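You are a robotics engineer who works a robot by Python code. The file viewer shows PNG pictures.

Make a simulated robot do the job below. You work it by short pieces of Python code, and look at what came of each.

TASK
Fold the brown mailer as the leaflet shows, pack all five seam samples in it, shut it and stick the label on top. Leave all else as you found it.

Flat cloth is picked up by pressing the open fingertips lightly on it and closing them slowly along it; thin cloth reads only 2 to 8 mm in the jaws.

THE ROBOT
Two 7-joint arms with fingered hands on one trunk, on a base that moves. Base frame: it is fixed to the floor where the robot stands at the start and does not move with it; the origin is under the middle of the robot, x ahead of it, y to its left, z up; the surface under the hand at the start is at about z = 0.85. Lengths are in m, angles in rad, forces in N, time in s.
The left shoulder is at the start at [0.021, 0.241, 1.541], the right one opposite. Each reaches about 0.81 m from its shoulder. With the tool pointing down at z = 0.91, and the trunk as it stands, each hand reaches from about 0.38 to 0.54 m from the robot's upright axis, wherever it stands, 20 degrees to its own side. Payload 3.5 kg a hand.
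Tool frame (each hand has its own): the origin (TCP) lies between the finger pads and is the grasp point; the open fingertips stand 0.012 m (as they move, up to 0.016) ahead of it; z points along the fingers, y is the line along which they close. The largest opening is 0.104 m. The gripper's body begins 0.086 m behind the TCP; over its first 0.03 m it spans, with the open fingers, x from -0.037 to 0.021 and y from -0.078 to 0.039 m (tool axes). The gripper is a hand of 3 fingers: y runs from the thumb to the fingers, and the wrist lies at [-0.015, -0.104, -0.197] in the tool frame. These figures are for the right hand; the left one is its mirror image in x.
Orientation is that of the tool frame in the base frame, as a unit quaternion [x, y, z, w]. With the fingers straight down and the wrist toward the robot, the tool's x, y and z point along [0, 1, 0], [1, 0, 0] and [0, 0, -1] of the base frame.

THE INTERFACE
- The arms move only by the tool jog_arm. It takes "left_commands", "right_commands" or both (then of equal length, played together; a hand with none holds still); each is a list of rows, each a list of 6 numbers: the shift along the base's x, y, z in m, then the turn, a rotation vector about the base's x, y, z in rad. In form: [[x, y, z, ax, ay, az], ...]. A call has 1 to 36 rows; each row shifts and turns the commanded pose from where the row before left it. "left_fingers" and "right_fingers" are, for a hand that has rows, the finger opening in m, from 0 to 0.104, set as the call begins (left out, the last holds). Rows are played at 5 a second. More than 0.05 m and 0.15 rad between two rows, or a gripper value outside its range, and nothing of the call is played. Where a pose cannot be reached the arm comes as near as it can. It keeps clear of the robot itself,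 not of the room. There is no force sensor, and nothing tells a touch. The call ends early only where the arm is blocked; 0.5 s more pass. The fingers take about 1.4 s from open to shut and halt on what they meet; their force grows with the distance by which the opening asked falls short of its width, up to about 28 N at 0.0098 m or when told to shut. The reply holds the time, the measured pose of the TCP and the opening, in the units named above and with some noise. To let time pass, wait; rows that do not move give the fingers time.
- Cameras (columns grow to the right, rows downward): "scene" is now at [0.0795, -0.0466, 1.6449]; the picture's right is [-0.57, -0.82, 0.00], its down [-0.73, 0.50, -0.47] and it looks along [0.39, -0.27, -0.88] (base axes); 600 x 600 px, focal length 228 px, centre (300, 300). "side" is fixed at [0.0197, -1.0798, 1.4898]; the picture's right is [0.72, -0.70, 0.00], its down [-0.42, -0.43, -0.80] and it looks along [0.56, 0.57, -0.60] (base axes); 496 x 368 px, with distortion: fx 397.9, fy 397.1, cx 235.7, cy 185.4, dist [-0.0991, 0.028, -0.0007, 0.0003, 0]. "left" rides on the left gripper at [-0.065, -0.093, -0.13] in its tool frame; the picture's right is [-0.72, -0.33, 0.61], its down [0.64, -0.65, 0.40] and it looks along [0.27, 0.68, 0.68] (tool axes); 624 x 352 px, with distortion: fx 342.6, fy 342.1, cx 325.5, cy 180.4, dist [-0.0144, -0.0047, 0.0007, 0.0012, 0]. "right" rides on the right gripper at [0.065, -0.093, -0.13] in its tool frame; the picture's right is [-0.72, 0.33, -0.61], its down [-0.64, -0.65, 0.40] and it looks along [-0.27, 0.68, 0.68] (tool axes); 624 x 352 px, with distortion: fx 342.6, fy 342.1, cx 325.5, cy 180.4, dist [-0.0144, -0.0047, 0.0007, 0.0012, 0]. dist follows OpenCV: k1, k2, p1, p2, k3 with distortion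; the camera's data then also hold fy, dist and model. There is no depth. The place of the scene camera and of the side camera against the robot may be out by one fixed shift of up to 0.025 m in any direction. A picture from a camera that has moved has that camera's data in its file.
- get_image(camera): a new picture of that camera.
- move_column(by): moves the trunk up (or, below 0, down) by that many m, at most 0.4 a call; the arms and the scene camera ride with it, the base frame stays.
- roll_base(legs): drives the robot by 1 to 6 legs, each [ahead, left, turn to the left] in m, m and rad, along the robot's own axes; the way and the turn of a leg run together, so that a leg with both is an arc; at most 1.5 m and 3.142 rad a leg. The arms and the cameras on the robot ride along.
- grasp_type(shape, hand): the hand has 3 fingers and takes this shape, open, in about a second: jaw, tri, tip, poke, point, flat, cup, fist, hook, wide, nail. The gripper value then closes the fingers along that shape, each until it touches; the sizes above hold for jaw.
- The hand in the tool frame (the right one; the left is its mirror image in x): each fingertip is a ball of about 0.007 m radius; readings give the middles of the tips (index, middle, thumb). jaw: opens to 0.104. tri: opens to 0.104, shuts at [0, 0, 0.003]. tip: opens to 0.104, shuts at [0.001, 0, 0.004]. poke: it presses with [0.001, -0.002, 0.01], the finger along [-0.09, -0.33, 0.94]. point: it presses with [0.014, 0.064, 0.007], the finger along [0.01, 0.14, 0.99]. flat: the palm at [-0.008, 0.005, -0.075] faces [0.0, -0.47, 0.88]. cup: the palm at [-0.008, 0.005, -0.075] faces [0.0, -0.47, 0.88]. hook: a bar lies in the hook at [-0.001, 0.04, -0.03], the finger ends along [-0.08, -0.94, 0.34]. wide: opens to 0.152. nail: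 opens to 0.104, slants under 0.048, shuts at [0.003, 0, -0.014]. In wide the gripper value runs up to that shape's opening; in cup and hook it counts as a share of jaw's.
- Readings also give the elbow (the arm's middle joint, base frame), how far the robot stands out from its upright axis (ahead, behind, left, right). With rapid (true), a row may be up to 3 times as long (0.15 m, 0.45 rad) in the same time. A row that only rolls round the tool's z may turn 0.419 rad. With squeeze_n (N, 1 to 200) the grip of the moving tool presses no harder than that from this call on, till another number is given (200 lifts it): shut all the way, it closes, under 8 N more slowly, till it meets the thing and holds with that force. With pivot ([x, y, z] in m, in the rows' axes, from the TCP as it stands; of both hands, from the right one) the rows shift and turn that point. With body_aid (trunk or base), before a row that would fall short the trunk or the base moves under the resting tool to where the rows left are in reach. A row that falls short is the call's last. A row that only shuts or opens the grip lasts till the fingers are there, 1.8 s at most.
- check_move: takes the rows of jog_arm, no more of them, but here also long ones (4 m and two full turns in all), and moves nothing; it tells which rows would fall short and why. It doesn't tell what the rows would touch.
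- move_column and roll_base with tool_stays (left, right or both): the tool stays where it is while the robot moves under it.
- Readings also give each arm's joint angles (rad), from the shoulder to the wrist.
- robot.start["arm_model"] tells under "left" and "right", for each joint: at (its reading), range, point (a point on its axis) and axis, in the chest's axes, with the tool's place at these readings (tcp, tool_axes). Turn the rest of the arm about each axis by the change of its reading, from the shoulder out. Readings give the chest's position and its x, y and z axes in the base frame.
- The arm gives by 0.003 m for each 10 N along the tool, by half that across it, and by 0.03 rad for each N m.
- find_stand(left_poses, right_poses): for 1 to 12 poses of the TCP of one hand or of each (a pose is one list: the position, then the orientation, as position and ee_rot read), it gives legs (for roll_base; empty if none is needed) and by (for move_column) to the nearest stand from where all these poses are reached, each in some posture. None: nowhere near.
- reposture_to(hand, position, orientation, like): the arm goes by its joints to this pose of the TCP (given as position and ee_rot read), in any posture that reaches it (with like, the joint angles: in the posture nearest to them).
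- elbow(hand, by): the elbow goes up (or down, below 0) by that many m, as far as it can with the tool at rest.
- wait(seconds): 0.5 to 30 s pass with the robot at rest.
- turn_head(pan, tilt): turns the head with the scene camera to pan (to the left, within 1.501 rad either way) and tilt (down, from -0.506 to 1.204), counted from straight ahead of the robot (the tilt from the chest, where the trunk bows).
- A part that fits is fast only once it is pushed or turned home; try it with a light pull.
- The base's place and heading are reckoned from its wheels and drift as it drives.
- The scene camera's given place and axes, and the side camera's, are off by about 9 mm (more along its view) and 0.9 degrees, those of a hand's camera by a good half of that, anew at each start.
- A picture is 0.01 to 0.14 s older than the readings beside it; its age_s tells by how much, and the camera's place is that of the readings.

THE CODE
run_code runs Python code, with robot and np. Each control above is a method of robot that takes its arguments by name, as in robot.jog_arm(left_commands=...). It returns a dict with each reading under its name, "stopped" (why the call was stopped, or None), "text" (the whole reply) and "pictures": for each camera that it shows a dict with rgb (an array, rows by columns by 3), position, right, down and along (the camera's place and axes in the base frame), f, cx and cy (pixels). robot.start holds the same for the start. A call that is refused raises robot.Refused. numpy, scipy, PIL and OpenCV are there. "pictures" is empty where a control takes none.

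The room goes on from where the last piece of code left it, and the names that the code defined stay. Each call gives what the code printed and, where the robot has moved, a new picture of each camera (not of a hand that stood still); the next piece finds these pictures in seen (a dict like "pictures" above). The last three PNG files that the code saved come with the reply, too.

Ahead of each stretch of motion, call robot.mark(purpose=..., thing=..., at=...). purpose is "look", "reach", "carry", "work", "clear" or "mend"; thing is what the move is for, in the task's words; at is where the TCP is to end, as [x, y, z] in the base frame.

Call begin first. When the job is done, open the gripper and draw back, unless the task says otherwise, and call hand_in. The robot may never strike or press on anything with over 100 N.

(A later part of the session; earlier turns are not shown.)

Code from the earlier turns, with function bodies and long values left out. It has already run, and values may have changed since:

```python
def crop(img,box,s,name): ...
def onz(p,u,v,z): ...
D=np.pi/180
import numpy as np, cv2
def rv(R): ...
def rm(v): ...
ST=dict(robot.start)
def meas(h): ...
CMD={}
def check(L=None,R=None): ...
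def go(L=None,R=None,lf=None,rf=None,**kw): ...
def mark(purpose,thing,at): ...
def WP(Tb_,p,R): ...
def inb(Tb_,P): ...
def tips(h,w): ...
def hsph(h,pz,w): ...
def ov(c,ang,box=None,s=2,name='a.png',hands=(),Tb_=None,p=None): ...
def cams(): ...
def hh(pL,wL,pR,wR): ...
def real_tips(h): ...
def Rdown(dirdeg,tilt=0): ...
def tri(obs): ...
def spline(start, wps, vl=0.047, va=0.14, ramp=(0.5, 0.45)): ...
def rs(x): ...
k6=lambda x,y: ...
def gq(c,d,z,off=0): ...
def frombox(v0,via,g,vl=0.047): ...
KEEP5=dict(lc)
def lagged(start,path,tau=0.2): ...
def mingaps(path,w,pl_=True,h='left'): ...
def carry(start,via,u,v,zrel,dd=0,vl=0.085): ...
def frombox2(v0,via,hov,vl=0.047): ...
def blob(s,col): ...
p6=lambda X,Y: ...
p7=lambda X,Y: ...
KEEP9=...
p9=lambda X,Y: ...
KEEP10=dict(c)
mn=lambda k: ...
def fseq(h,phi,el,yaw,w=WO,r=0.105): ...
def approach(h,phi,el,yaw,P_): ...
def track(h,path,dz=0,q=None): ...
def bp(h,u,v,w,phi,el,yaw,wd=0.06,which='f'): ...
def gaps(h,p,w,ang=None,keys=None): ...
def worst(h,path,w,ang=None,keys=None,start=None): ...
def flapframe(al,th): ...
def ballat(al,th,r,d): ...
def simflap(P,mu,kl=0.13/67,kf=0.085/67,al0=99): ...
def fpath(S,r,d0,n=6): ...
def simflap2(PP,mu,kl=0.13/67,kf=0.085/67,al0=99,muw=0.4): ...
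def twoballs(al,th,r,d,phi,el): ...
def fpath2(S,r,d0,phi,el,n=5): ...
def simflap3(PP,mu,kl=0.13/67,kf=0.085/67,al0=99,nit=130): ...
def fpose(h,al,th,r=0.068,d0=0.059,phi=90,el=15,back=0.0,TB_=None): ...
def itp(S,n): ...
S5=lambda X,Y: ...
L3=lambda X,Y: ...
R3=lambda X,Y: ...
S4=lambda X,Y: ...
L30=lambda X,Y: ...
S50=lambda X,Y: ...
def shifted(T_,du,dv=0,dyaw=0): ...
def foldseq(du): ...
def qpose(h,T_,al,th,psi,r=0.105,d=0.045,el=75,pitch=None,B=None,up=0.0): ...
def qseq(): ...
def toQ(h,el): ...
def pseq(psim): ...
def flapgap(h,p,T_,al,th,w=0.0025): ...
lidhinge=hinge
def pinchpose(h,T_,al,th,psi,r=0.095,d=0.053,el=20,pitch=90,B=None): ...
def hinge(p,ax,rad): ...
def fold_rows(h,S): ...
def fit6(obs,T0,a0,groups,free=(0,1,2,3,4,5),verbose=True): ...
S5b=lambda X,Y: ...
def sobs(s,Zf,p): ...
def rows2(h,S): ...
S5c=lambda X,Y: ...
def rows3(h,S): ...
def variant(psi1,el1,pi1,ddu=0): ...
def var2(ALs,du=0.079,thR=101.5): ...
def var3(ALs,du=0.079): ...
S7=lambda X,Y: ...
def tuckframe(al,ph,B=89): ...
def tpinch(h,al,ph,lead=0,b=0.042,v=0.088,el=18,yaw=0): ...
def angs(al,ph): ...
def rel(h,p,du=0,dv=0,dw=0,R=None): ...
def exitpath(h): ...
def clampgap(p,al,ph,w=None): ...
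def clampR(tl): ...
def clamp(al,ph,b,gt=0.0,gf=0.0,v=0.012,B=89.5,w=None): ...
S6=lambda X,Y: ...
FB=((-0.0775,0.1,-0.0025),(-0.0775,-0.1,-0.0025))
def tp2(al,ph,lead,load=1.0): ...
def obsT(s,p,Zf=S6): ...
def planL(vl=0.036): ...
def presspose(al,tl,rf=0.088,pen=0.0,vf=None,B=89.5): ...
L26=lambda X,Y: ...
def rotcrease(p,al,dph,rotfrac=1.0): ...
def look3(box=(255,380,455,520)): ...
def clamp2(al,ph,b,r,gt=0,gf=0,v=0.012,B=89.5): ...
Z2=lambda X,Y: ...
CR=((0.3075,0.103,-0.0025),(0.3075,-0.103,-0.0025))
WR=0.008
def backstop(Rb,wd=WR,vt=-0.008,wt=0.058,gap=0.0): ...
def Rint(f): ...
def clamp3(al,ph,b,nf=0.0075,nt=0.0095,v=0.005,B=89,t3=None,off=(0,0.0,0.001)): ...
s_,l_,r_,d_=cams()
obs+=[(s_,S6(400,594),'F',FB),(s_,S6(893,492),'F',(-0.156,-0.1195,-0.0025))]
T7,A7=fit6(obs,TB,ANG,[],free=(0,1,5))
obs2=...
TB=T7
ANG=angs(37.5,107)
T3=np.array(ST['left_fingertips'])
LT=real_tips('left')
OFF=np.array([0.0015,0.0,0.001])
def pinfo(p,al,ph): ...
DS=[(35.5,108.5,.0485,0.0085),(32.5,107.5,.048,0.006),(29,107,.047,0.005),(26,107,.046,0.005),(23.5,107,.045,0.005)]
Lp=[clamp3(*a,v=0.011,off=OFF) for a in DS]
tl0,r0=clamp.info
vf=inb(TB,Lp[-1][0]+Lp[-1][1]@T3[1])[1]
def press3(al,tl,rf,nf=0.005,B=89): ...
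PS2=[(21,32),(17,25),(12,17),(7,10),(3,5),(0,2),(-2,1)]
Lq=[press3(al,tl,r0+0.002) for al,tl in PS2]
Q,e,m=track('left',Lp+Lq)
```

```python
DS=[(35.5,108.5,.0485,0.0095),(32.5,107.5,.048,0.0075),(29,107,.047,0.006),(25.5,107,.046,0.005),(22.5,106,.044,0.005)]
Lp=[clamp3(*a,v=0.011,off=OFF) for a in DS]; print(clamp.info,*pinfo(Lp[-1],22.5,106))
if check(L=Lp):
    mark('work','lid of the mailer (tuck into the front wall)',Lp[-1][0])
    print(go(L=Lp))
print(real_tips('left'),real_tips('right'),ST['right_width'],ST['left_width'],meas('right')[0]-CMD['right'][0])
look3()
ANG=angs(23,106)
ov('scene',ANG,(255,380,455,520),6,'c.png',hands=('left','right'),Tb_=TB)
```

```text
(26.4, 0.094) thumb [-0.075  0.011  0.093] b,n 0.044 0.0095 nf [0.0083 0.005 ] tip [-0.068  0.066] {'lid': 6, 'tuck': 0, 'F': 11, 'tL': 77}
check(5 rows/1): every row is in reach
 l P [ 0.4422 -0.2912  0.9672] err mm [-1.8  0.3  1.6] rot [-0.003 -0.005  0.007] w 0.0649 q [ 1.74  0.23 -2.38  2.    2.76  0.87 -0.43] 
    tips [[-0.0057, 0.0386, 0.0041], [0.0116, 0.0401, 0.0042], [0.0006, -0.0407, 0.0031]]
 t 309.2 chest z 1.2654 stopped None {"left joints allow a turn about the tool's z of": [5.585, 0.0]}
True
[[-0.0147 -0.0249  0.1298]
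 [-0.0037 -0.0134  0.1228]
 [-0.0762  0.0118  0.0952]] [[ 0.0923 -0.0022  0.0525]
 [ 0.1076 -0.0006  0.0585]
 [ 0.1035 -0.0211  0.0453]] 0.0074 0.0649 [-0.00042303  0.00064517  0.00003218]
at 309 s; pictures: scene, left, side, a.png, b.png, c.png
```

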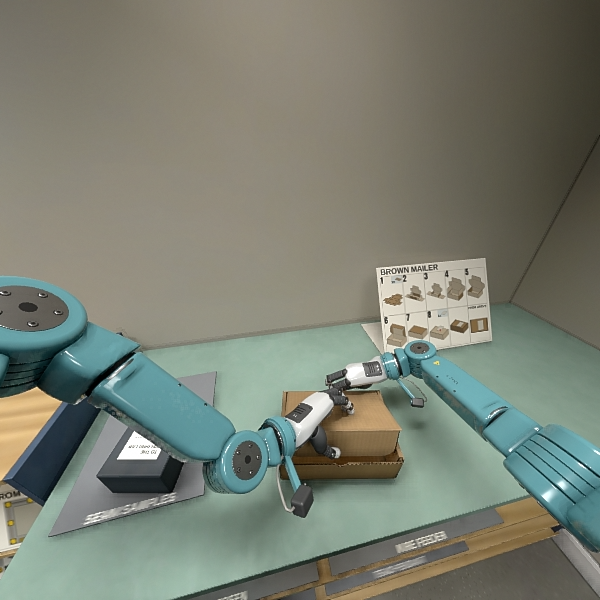

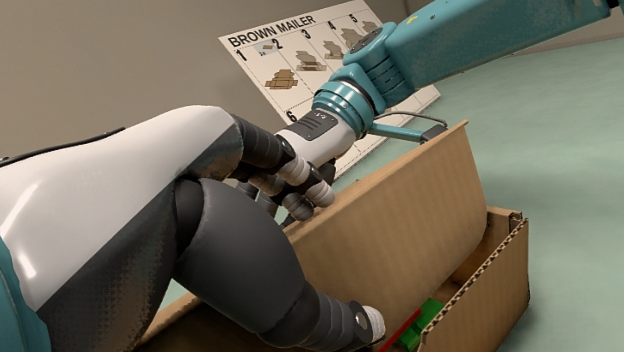

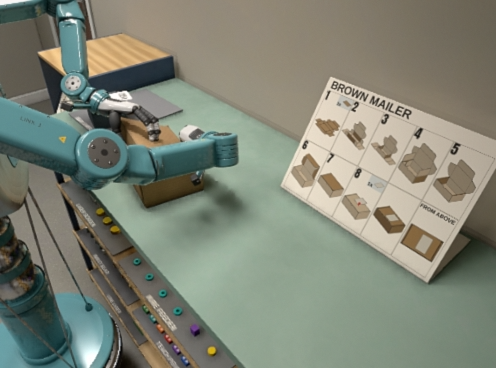

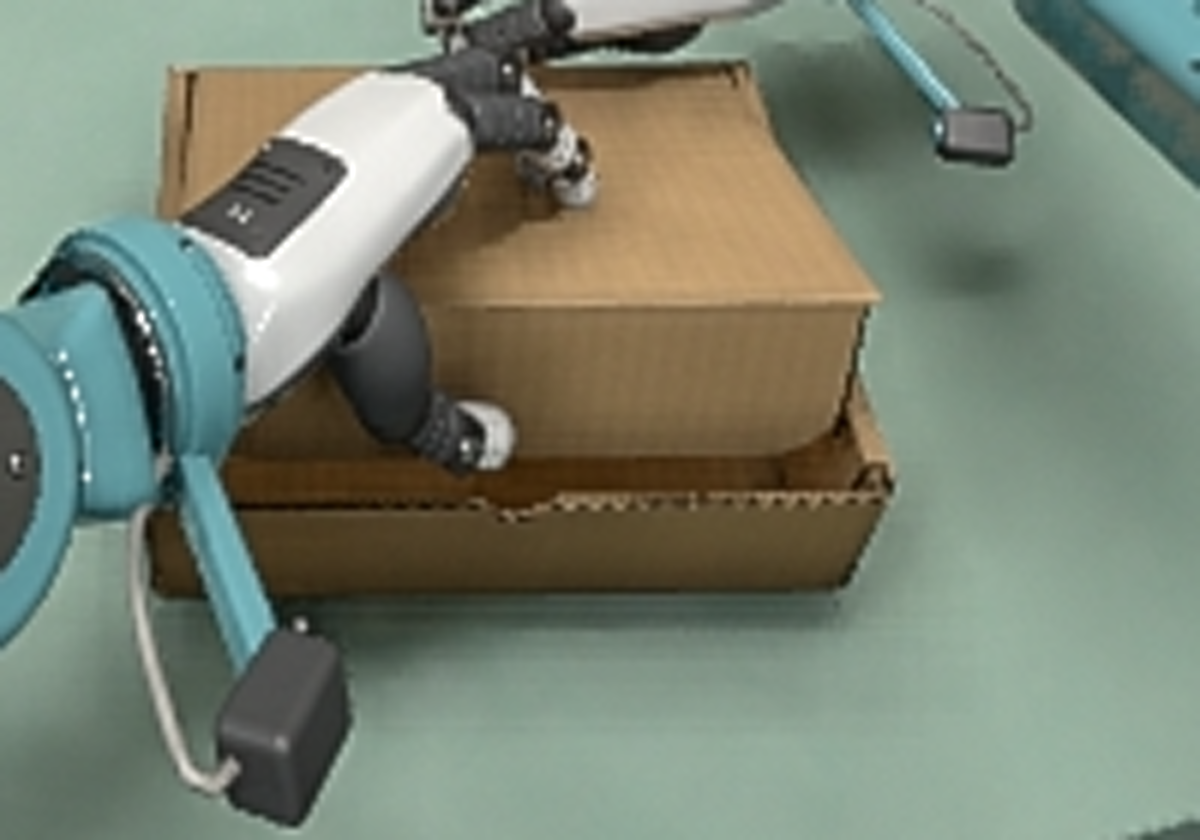

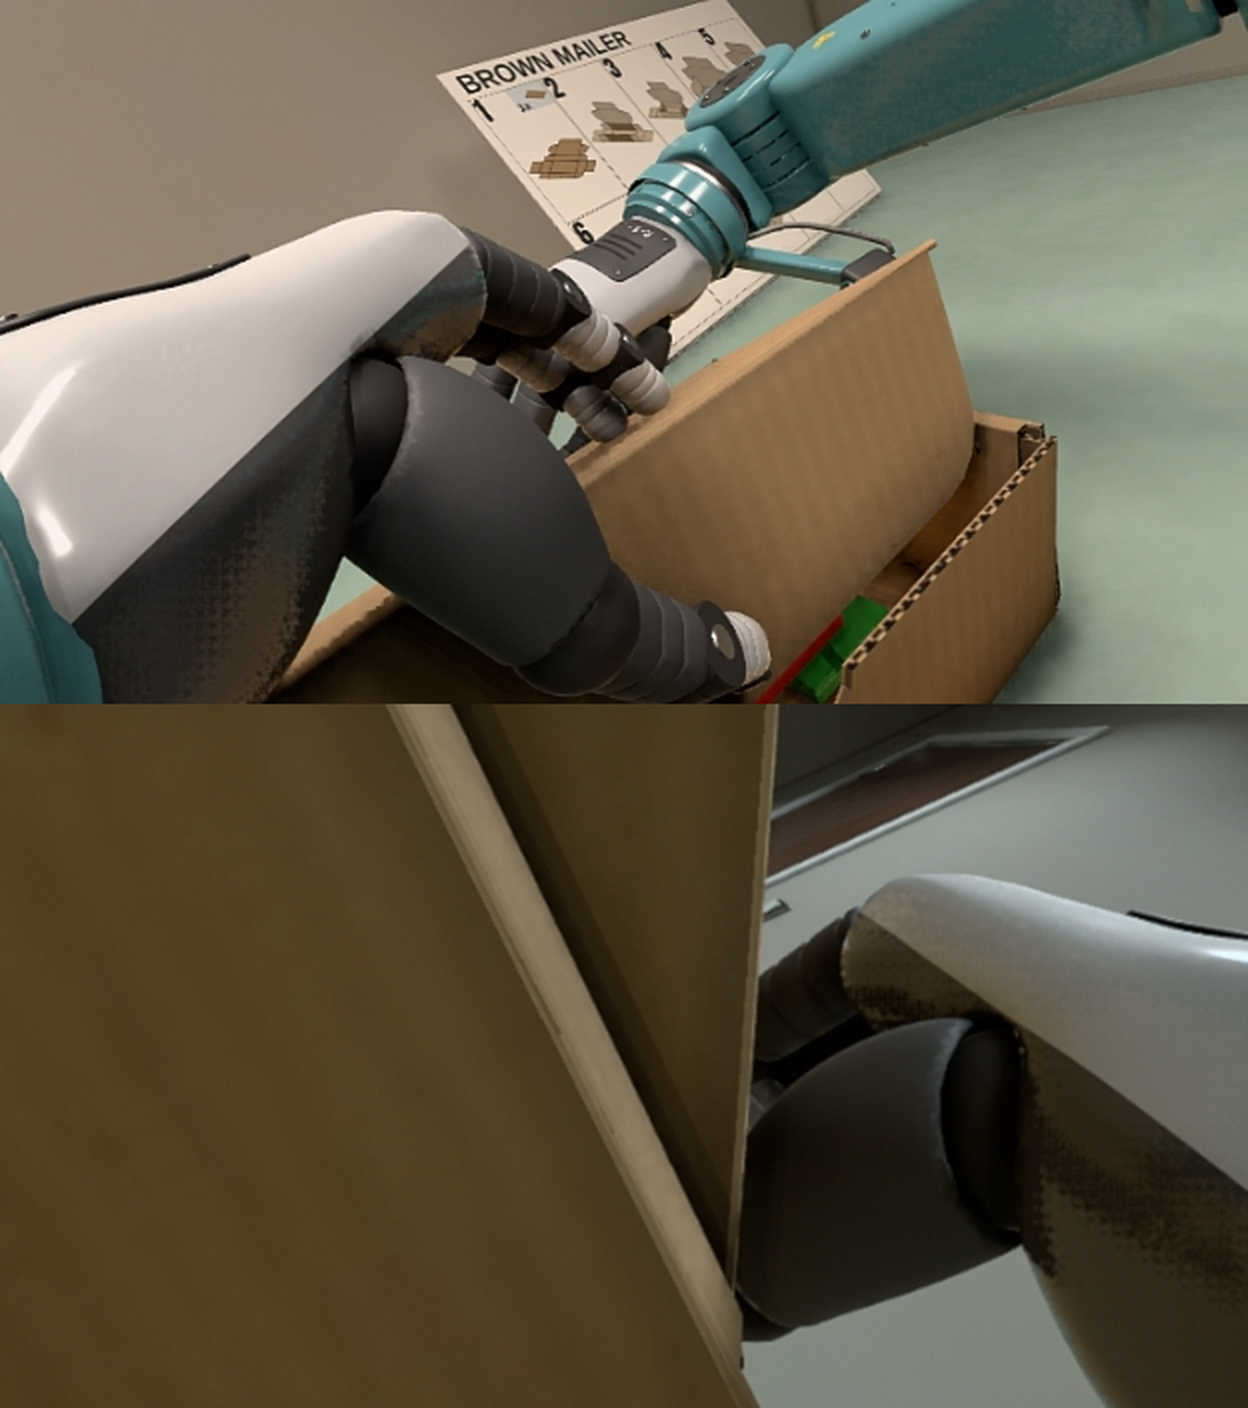

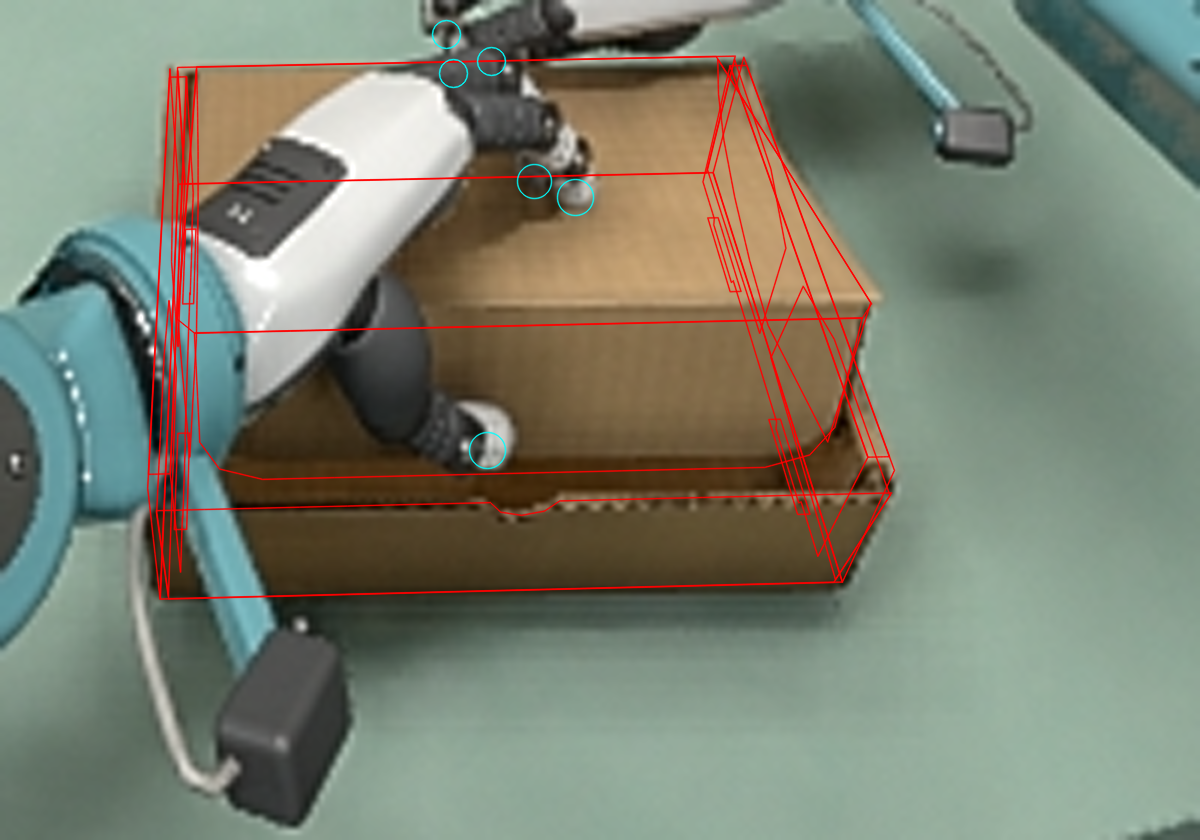

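```python
PS2=[(19.5,25),(16,21),(12,15),(7.5,8.5),(3.5,3),(0,-1.5),(-2.5,-4.5),(-4,-6)]
Lq=[press3(al,tl,rf) for (al,tl),rf in zip(PS2,[0.094,0.095,0.096,0.097,0.098,0.099,0.099,0.099])]
for (al,tl),p in zip(PS2,Lq): print(al,tl,*pinfo(p,al+2,min(104,90+0.45*al)),round(hh(p,0.061,CMD['right'],WR),3))
print(check(L=Lq)); Q,e,m=track('left',Lq); print(Q[-1].round(2),e,m.round(2))
S=hsph('left',Lq[-1],0.061); print((S[:,2]-S[:,3]).min())
```

```text
19.5 25 thumb [-0.078  0.011  0.091] b,n 0.045 0.0066 nf [0.0056 0.0017] tip [-0.077  0.064] {'lid': 5, 'tuck': -1, 'F': 8, 'tL': 75} 0.046
16 21 thumb [-0.082  0.011  0.091] b,n 0.037 0.011 nf [0.0071 0.0017] tip [-0.078  0.055] {'lid': 5, 'tuck': 2, 'F': 6, 'tL': 76} 0.047
12 15 thumb [-0.087  0.011  0.092] b,n 0.026 0.0158 nf [0.009  0.0016] tip [-0.078  0.045] {'lid': 4, 'tuck': 5, 'F': 7, 'tL': 77} 0.047
7.5 8.5 thumb [-0.09   0.011  0.093] b,n 0.012 0.0192 nf [0.0108 0.0016] tip [-0.077  0.033] {'lid': 3, 'tuck': 7, 'F': 9, 'tL': 77} 0.046
3.5 3 thumb [-0.092  0.011  0.093] b,n 0.001 0.021 nf [0.0121 0.0016] tip [-0.076  0.022] {'lid': 2, 'tuck': 10, 'F': 10, 'tL': 76} 0.044
0 -1.5 thumb [-0.093  0.011  0.093] b,n -0.009 0.0217 nf [0.013  0.0015] tip [-0.074  0.013] {'lid': 0, 'tuck': 15, 'F': 10, 'tL': 74} 0.043
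-2.5 -4.5 thumb [-0.092  0.011  0.093] b,n -0.015 0.021 nf [0.0135 0.0015] tip [-0.072  0.006] {'lid': 0, 'tuck': 20, 'F': 9, 'tL': 72} 0.042
-4 -6 thumb [-0.092  0.011  0.092] b,n -0.019 0.0204 nf [0.0137 0.0015] tip [-0.071  0.002] {'lid': 0, 'tuck': 22, 'F': 8, 'tL': 70} 0.042
check(8 rows/1): every row is in reach
True
[ 1.86  0.16 -2.46  1.8   2.66  0.29  0.26] 0.0002694367603187075 [1.1  0.56 0.1  0.53 0.   1.21 2.45]
0.9232832936974898
at 309 s; pictures: scene, side
```

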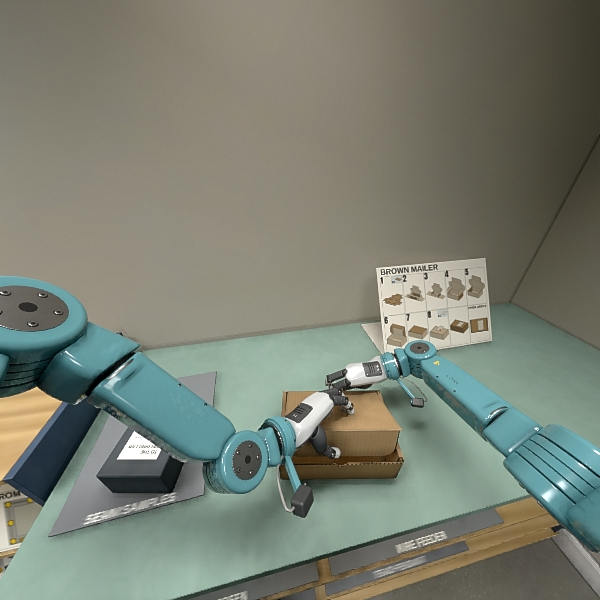

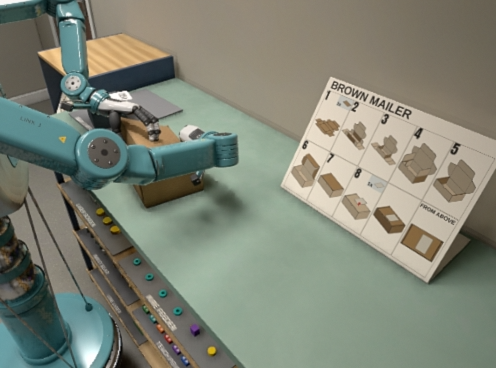

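```python
Lq=Lq[:6]+[press3(-2,-4,0.099),press3(-3.2,-5,0.099)]
if check(L=Lq):
    mark('work','lid of the mailer (press shut)',Lq[-1][0])
    print(go(L=Lq))
print(real_tips('left'),real_tips('right'),ST['right_width'],ST['left_width'],meas('right')[0]-CMD['right'][0])
look3()
ANG=angs(0,90)
```

```text
check(8 rows/1): every row is in reach
 l P [ 0.4317 -0.2884  0.9478] err mm [-0.1 -0.1  2.6] rot [-0.003 -0.004  0.001] w 0.0590 q [ 1.82  0.21 -2.39  1.82  2.87  0.29 -0.03] 
    tips [[-0.0063, 0.0375, 0.0039], [0.0099, 0.0321, 0.0019], [-0.0003, -0.0389, 0.0027]]
 t 311.3 chest z 1.2659 stopped None {"left joints allow a turn about the tool's z of": [2.094, -0.175]}
True
[[-0.0231 -0.0249  0.0938]
 [-0.0232 -0.0102  0.0849]
 [-0.0908  0.011   0.0964]] [[ 0.0919 -0.0022  0.0522]
 [ 0.1071 -0.0005  0.0583]
 [ 0.1031 -0.021   0.0451]] 0.0074 0.059 [-0.00082303  0.00084517 -0.00016782]
at 311 s; pictures: scene, left, side, a.png, b.png, c.png
```

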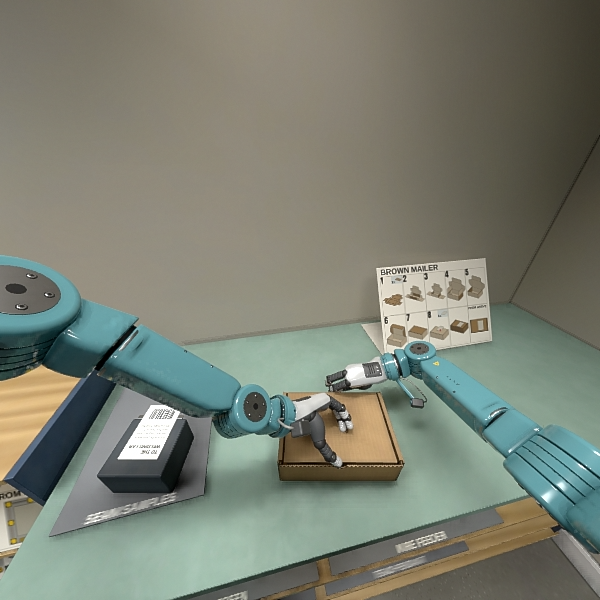

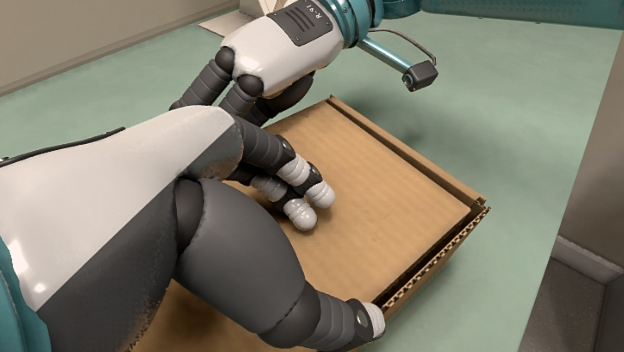

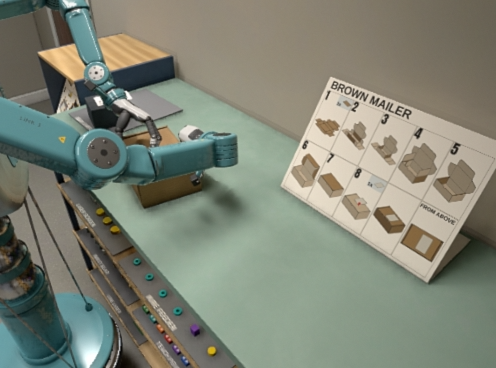

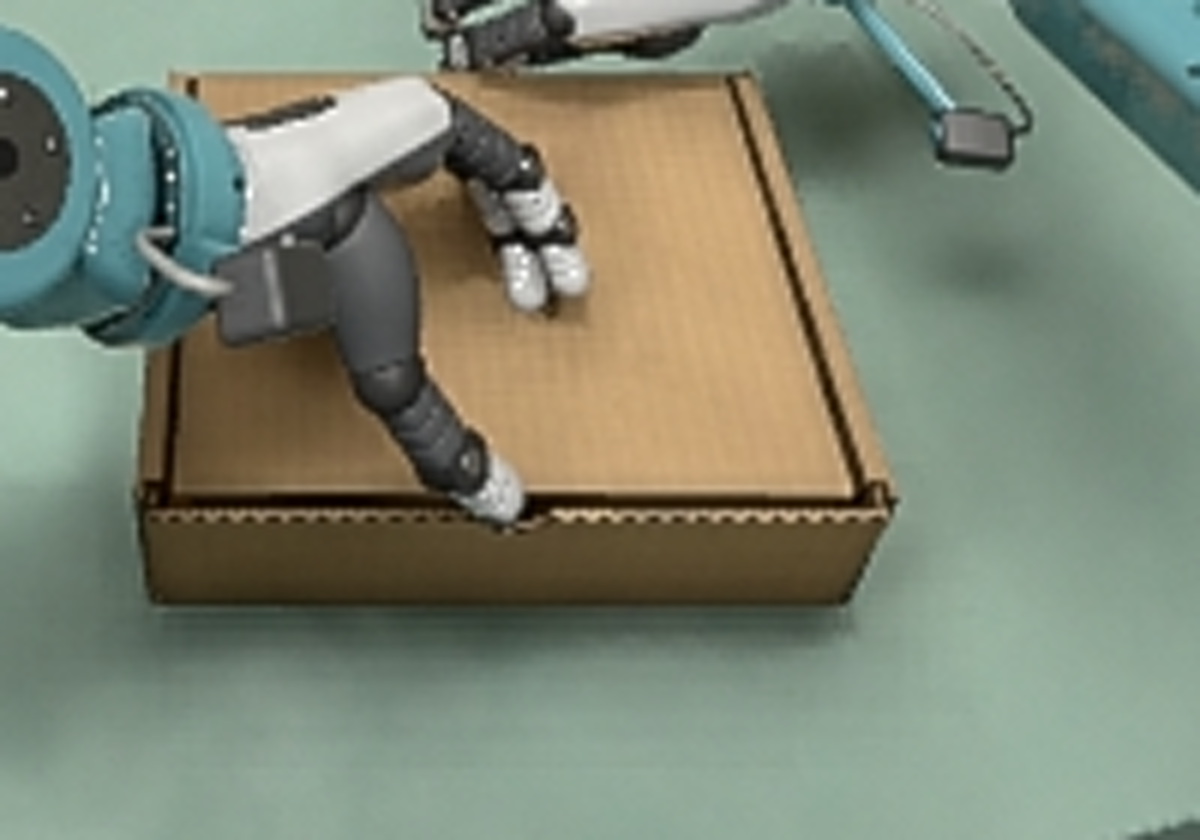

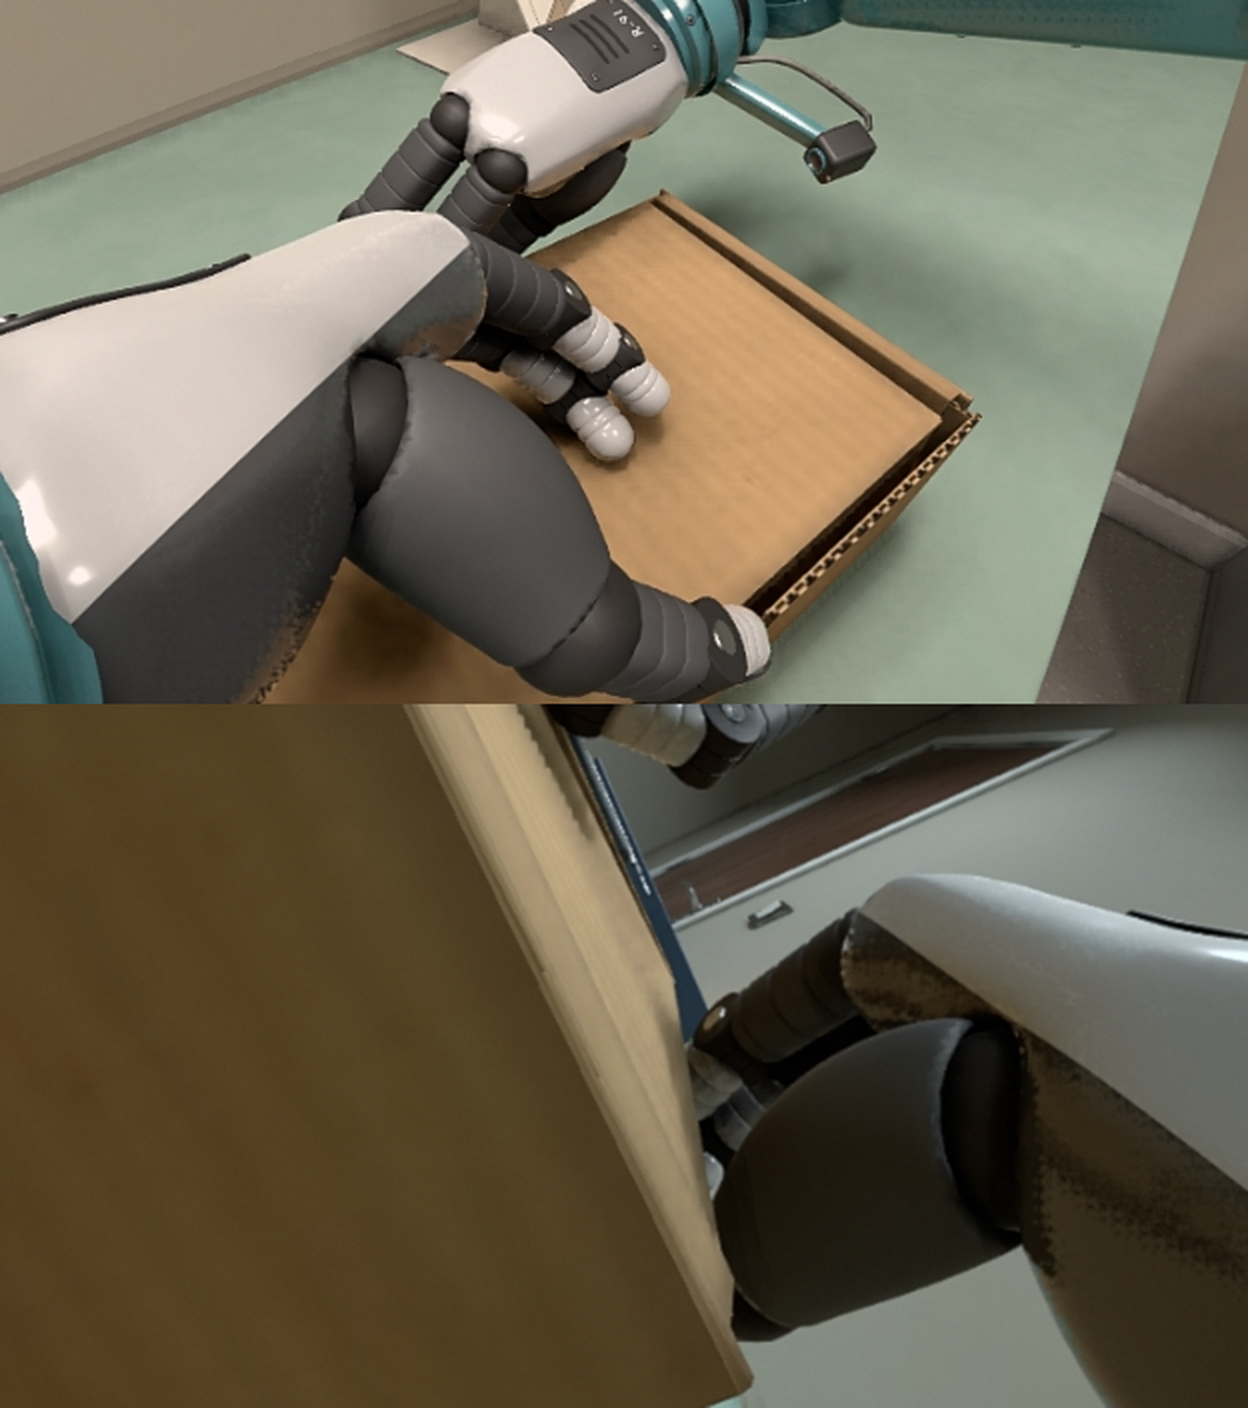

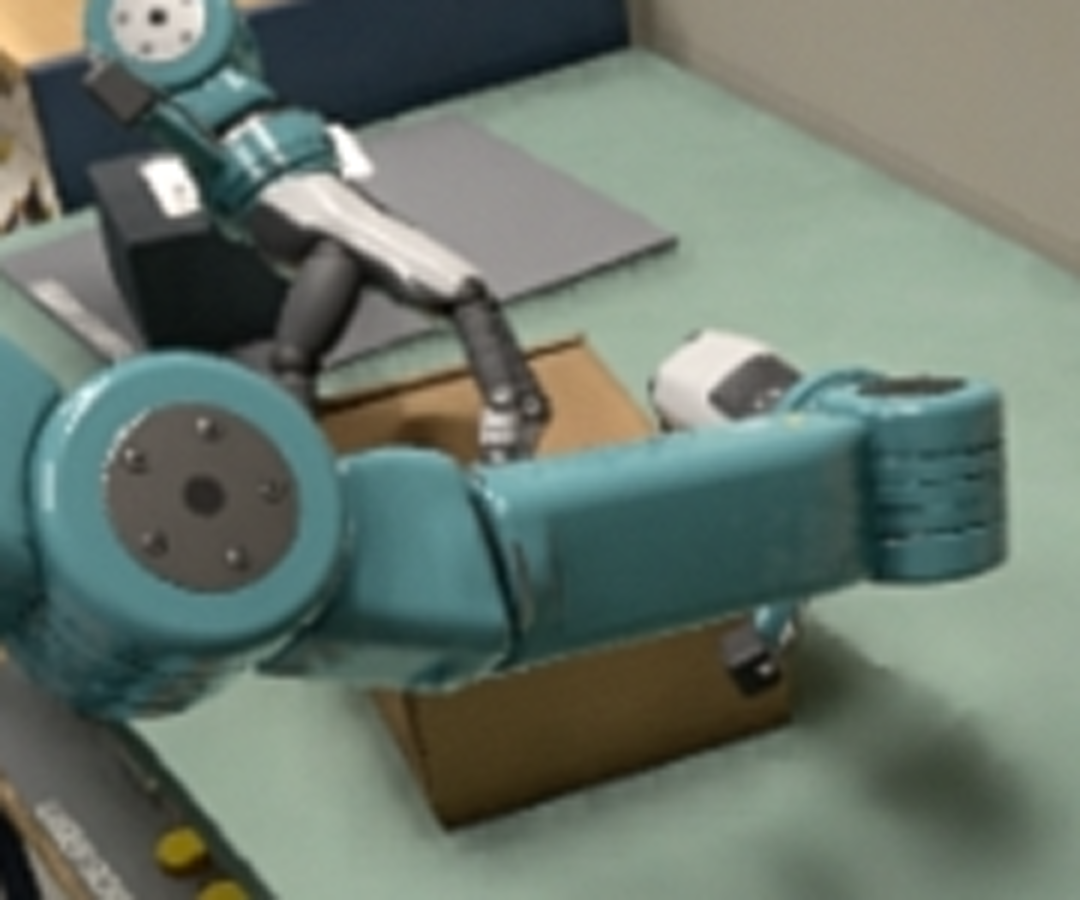

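```python
s_,l_,r_,d_=cams(); KEEP30=(s_,l_,r_,d_)
ims=[]
for K in (KEEP5,KEEP9,KEEP10):
    print(type(K), len(K) if hasattr(K,'__len__') else None)
    l=K[1] if not isinstance(K,dict) else K
    print(l['position'].round(3), l['along'].round(2)); ims.append(l['rgb'])
for i,im in enumerate(ims): crop(im,(0,0,624,352),2,'abc'[i]+'.png')
```

```text
<class 'dict'> 12
[0.519 0.119 1.004] [ 0.69  0.29 -0.66]
<class 'dict'> 12
[0.569 0.16  1.034] [ 0.63 -0.39 -0.67]
<class 'dict'> 12
[0.57  0.159 1.005] [ 0.64 -0.39 -0.66]
at 311 s; pictures: a.png, b.png, c.png
```

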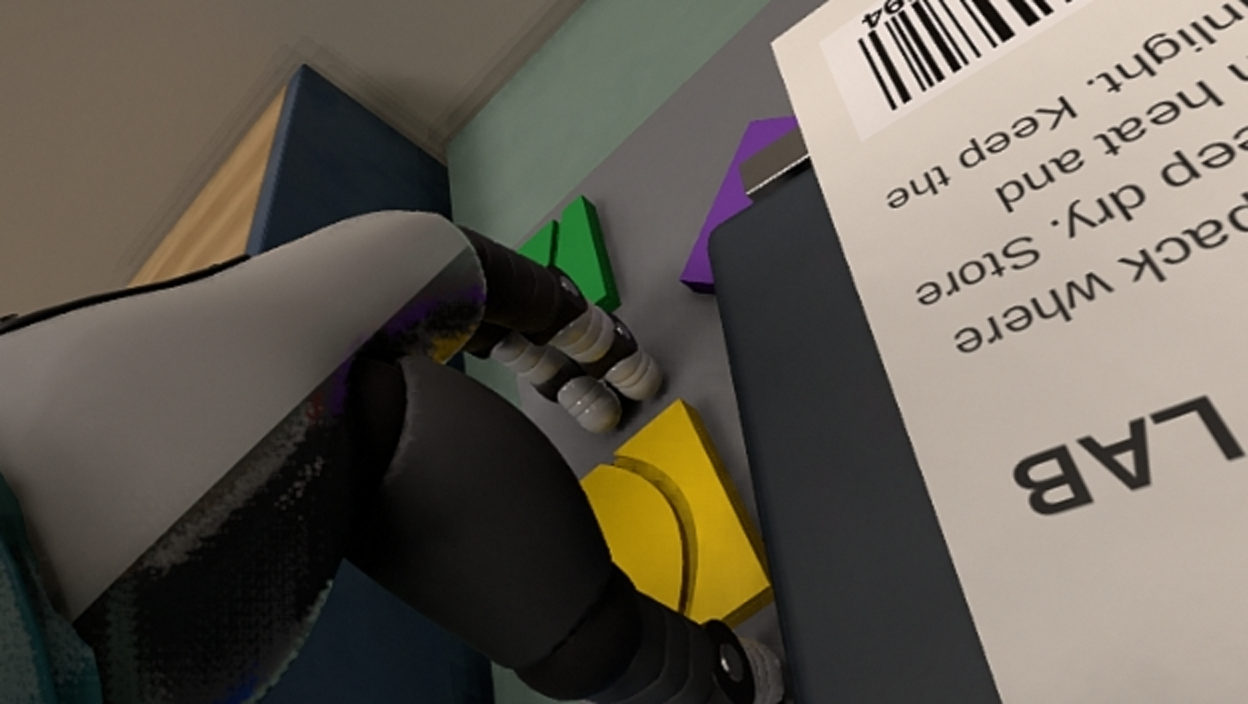

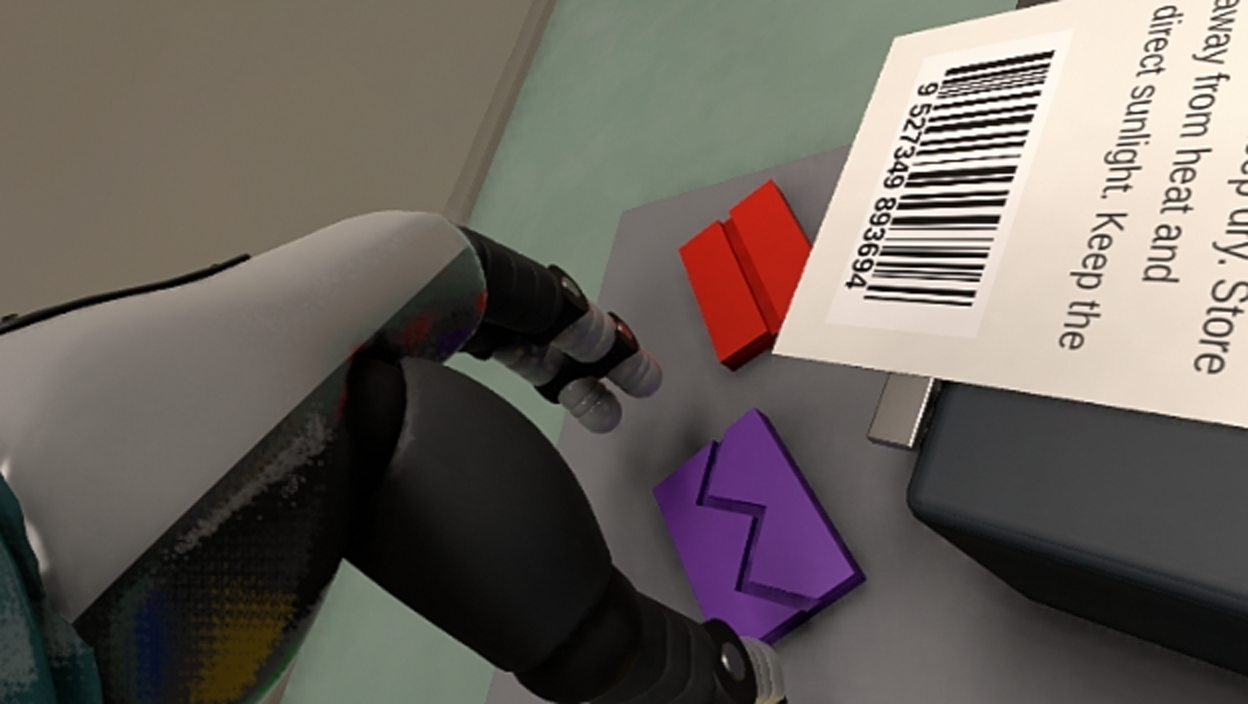

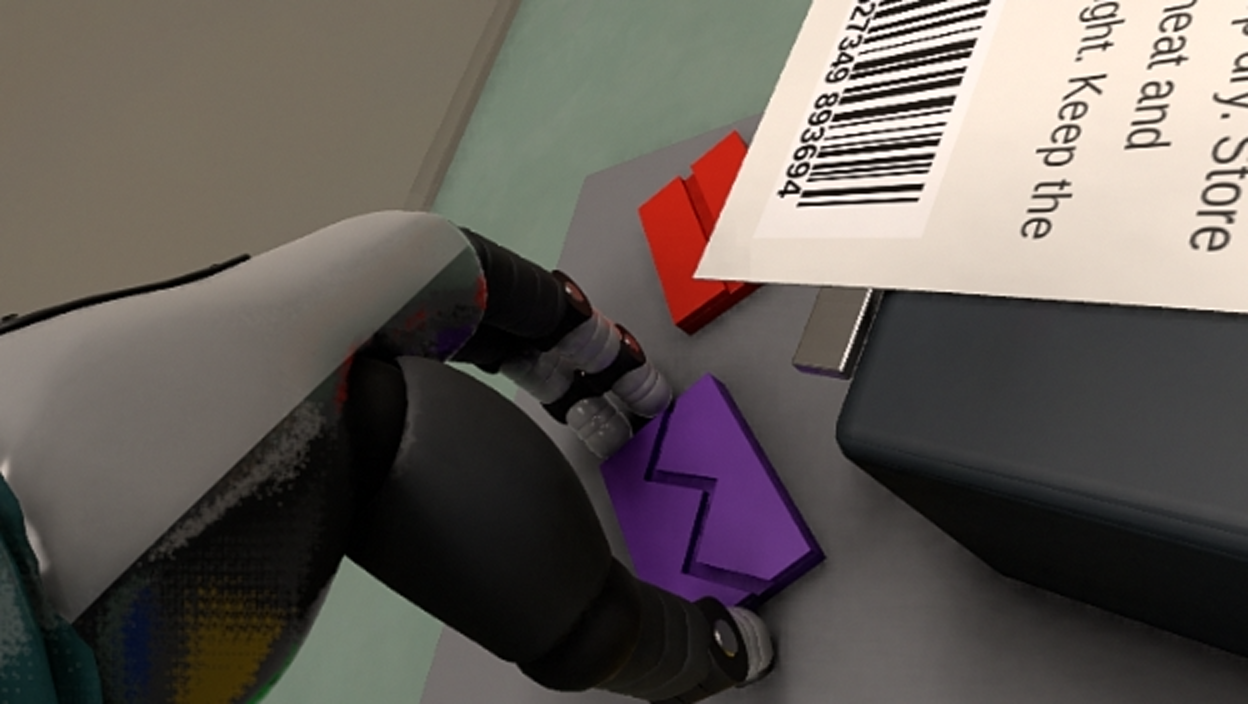

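```python
for nm,a,b in[('corner',(773,353),(693,277)),('bar far',(868,436),(794,362)),('bar near',(912,446),(846,374))]:
    X,e=tri([(KEEP9,Z2(*a)),(KEEP10,Z2(*b))]); print(nm,X.round(4),np.round(e,4), onz(KEEP9,*Z2(*a),0.933).round(4), onz(KEEP10,*Z2(*b),0.933).round(4))
print(onz(KEEP9,*Z2(895,37),0.933).round(4), onz(KEEP9,*Z2(1248,427),0.933).round(4), onz(KEEP10,*Z2(1248,310),0.933).round(4))
print(onz(KEEP5,*Z2(771,43),0.933).round(4), onz(KEEP5,*Z2(1003,703),0.933).round(4), onz(KEEP5,*Z2(740,168),0.932).round(4), onz(KEEP5,*Z2(748,194),0.932).round(4))
print(tri([(KEEP9,Z2(773,353)),(KEEP10,Z2(693,277)),(KEEP5,Z2(771,43))]))
for w in (0.104,0.09,0.076,0.07): print(w,np.array(tips('left',w)).round(4).tolist())
crop(s_['rgb'],(80,380,230,510),8,'a.png')
```

```text
corner [0.6326 0.1041 0.935 ] [0.0008 0.0008] [0.6344 0.1036 0.933 ] [0.6337 0.102  0.933 ]
bar far [0.6132 0.1213 0.9342] [0.0009 0.0009] [0.6145 0.1215 0.933 ] [0.6133 0.12   0.933 ]
bar near [0.6072 0.1224 0.9313] [0.0008 0.0008] [0.6073 0.1235 0.933 ] [0.6058 0.1227 0.933 ]
[0.6138 0.0308 0.933 ] [0.5671 0.1229 0.933 ] [0.5672 0.121  0.933 ]
[0.6348 0.1031 0.933 ] [0.5308 0.1333 0.933 ] [0.6151 0.1213 0.932 ] [0.6085 0.123  0.932 ]
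(array([0.63335365, 0.10337356, 0.93389358]), [np.float64(0.0008573376908941806), np.float64(0.0008211468597245394), np.float64(4.290185279734527e-05)])
0.104 [[-0.006, 0.059, 0.004], [0.011, 0.059, 0.004], [0.0, -0.06, 0.003]]
0.09 [[-0.006, 0.052, 0.004], [0.011, 0.052, 0.004], [0.0, -0.053, 0.003]]
0.076 [[-0.006, 0.045, 0.004], [0.011, 0.045, 0.004], [0.0, -0.046, 0.003]]
0.07 [[-0.006, 0.042, 0.004], [0.011, 0.042, 0.004], [0.0, -0.043, 0.003]]
at 311 s; pictures: a.png
```

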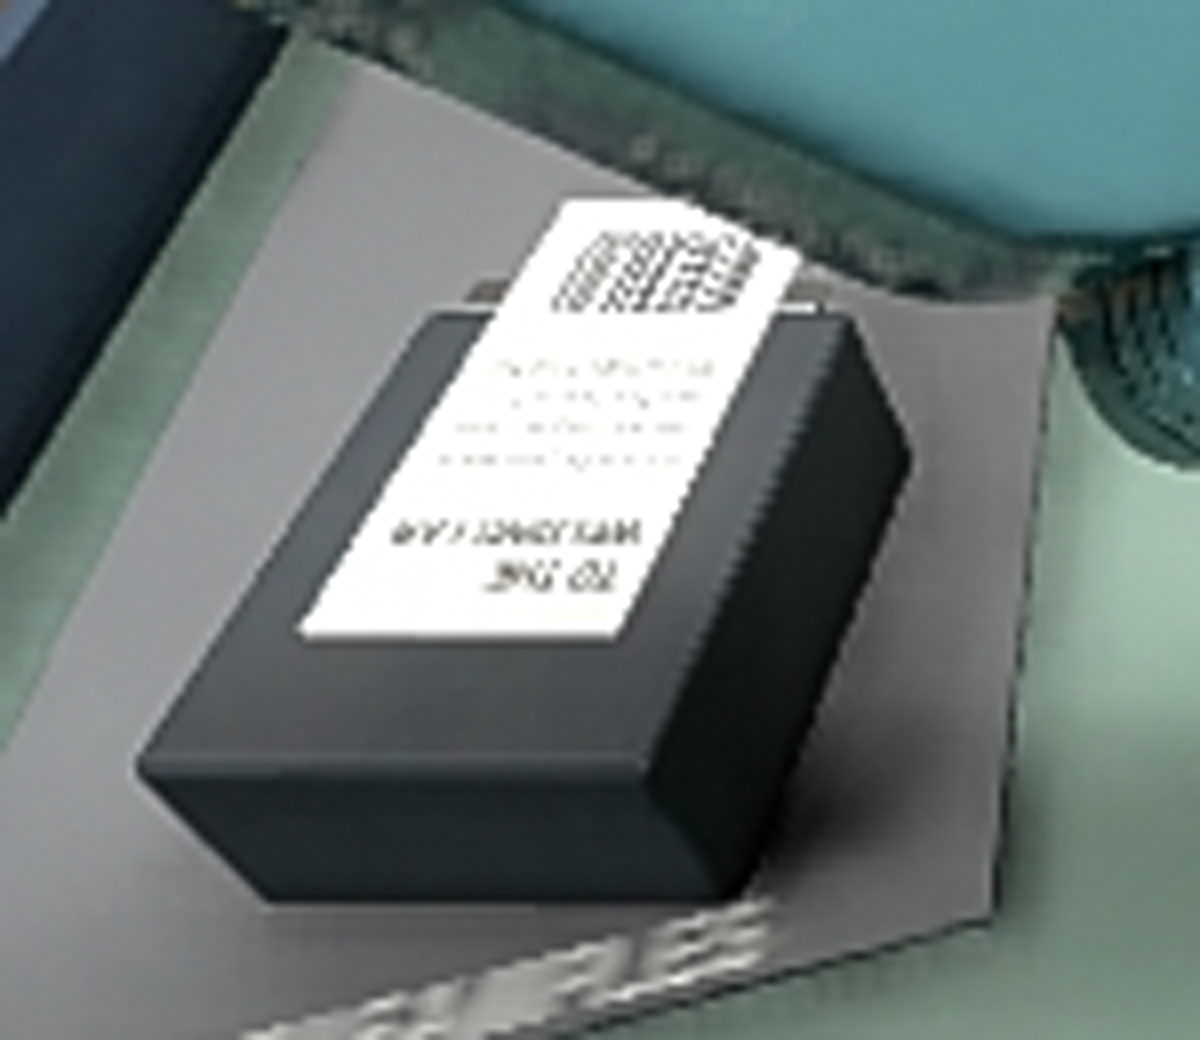

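```python
obs=obsT(s_,[(172,72),(753,73),None,None,None,None,(170,511),(870,510),None,(820,602),None])
obs+=[(s_,S6(200,603),'F',FB),(s_,S6(893,511),'F',(-0.156,-0.1195,-0.0025)),(s_,S6(143,511),'F',(-0.156,0.1195,-0.0025)),(s_,S6(153,603),'F',(-0.0775,0.119,-0.0025)),(s_,S6(847,602),'F',(-0.0775,-0.119,-0.0025))]
T7,A7=fit6(obs,TB,ANG,[],free=(0,1,5)); TB=T7; print(TB[:3,3],np.degrees(np.arctan2(TB[1,0],TB[0,0])))
LA=-16.0; la=np.array([np.cos(LA*D),np.sin(LA*D),0]); lv=np.array([-la[1],la[0],0])
LFAR=np.array([0.6237,0.0671,0.934])
RL=Rdown(LA-90)
gL=(LFAR-0.0093*la+[0,0,0.002],RL); preL=(gL[0]+[0,0,0.032]+0.003*la,RL)
L0=CMD['left']
def Li(f): return rm(f*rv(RL@L0[1].T))@L0[1]
print(np.degrees(np.linalg.norm(rv(RL@L0[1].T))))
up=(L0[0]+[0.001,0.004,0.035],L0[1])
for name,wps in{'a':[(np.array([0.46,-0.23,1.02]),Li(0.15)),(np.array([0.54,-0.08,1.04]),Li(0.55)),(np.array([0.605,0.045,1.005]),Li(0.93)),preL]}.items():
    path=[(L0[0]+[0,0,0.008],L0[1]),(L0[0]+[0,0.002,0.024],L0[1]),up]+spline(up,wps)
    print(len(path),check(L=path)); Q,e,m=track('left',path); print(Q.round(2),e); print(worst('left',path[3:],0.092,start=up))
```

```text
du dv dw(mm) roll pitch yaw [-1.5  0.5  0.   0.   0.  -1.3] {} res [2.  2.5 0.1 0.1 0.3 0.1 1.7 0.9 0.5 1.1]
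[ 0.48375675 -0.29836038  0.8525    ] -15.94238126306817
79.51316936702234
check(15 rows/1): every row is in reach
15 True
[[ 1.88  0.16 -2.46  1.83  2.7   0.31  0.22]
 [ 1.94  0.15 -2.48  1.86  2.68  0.31  0.29]
 [ 1.98  0.16 -2.48  1.88  2.67  0.3   0.32]
 [ 2.02  0.23 -2.47  1.91  2.61  0.23  0.29]
 [ 2.05  0.36 -2.43  1.92  2.46  0.09  0.27]
 [ 1.98  0.57 -2.28  1.9   2.15 -0.15  0.31]
 [ 1.74  0.78 -1.92  1.86  1.97 -0.5   0.17]
 [ 1.54  0.87 -1.63  1.79  1.96 -0.75 -0.07]
 [ 1.39  0.91 -1.39  1.72  1.95 -0.95 -0.28]
 [ 1.27  0.92 -1.19  1.64  1.93 -1.13 -0.48]
 [ 1.18  0.91 -1.03  1.56  1.89 -1.28 -0.68]
 [ 1.11  0.89 -0.9   1.47  1.84 -1.41 -0.88]
 [ 1.06  0.86 -0.8   1.37  1.77 -1.52 -1.09]
 [ 1.    0.83 -0.73  1.28  1.7  -1.57 -1.27]
 [ 0.96  0.8  -0.67  1.23  1.64 -1.6  -1.35]] 8.494261541494242e-05
{'lid': 28, 'disp': 27, 'lab': 26}
at 311 s; pictures: scene, side
```

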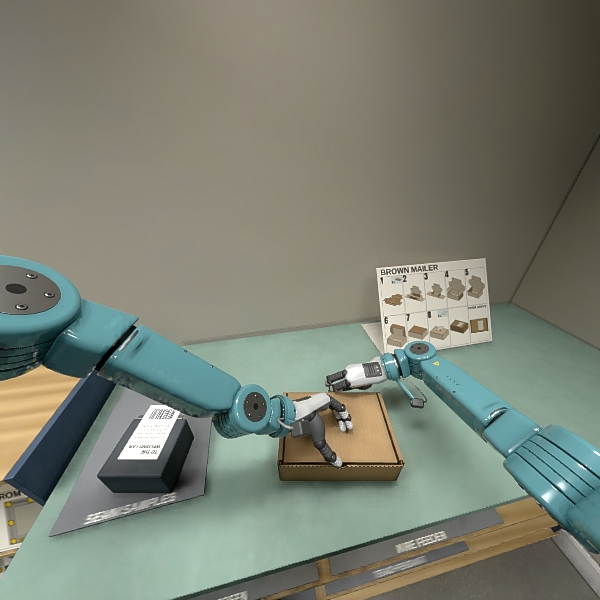

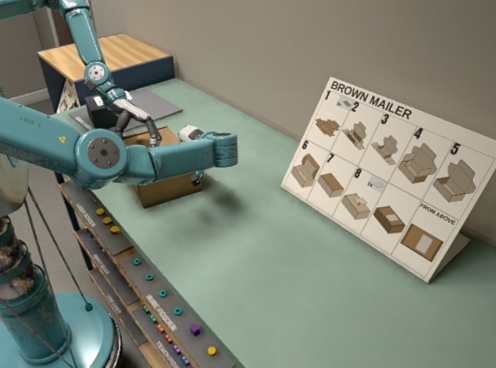

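```python
LPATH=path
if check(L=path[:3]):
    mark('clear','lid of the mailer',up[0])
    print(go(L=path[:3]))
look3()
ov('left',angs(0,90),(0,0,624,352),2,'c.png',hands=('left',),Tb_=TB)
```

```text
check(3 rows/1): every row is in reach
 l P [ 0.4317 -0.2848  0.9779] err mm [-1.1 -0.5 -2.3] rot [ 0.006  0.002 -0.003] w 0.0615 q [ 1.93  0.22 -2.41  1.88  2.88  0.27  0.04] 
    tips [[-0.0063, 0.0375, 0.0039], [0.0106, 0.0378, 0.0036], [-0.0003, -0.0389, 0.0027]]
 t 312.5 chest z 1.2658 stopped None {"left joints allow a turn about the tool's z of": [2.443, -0.175]}
True
at 313 s; pictures: scene, left, side, a.png, b.png, c.png
```

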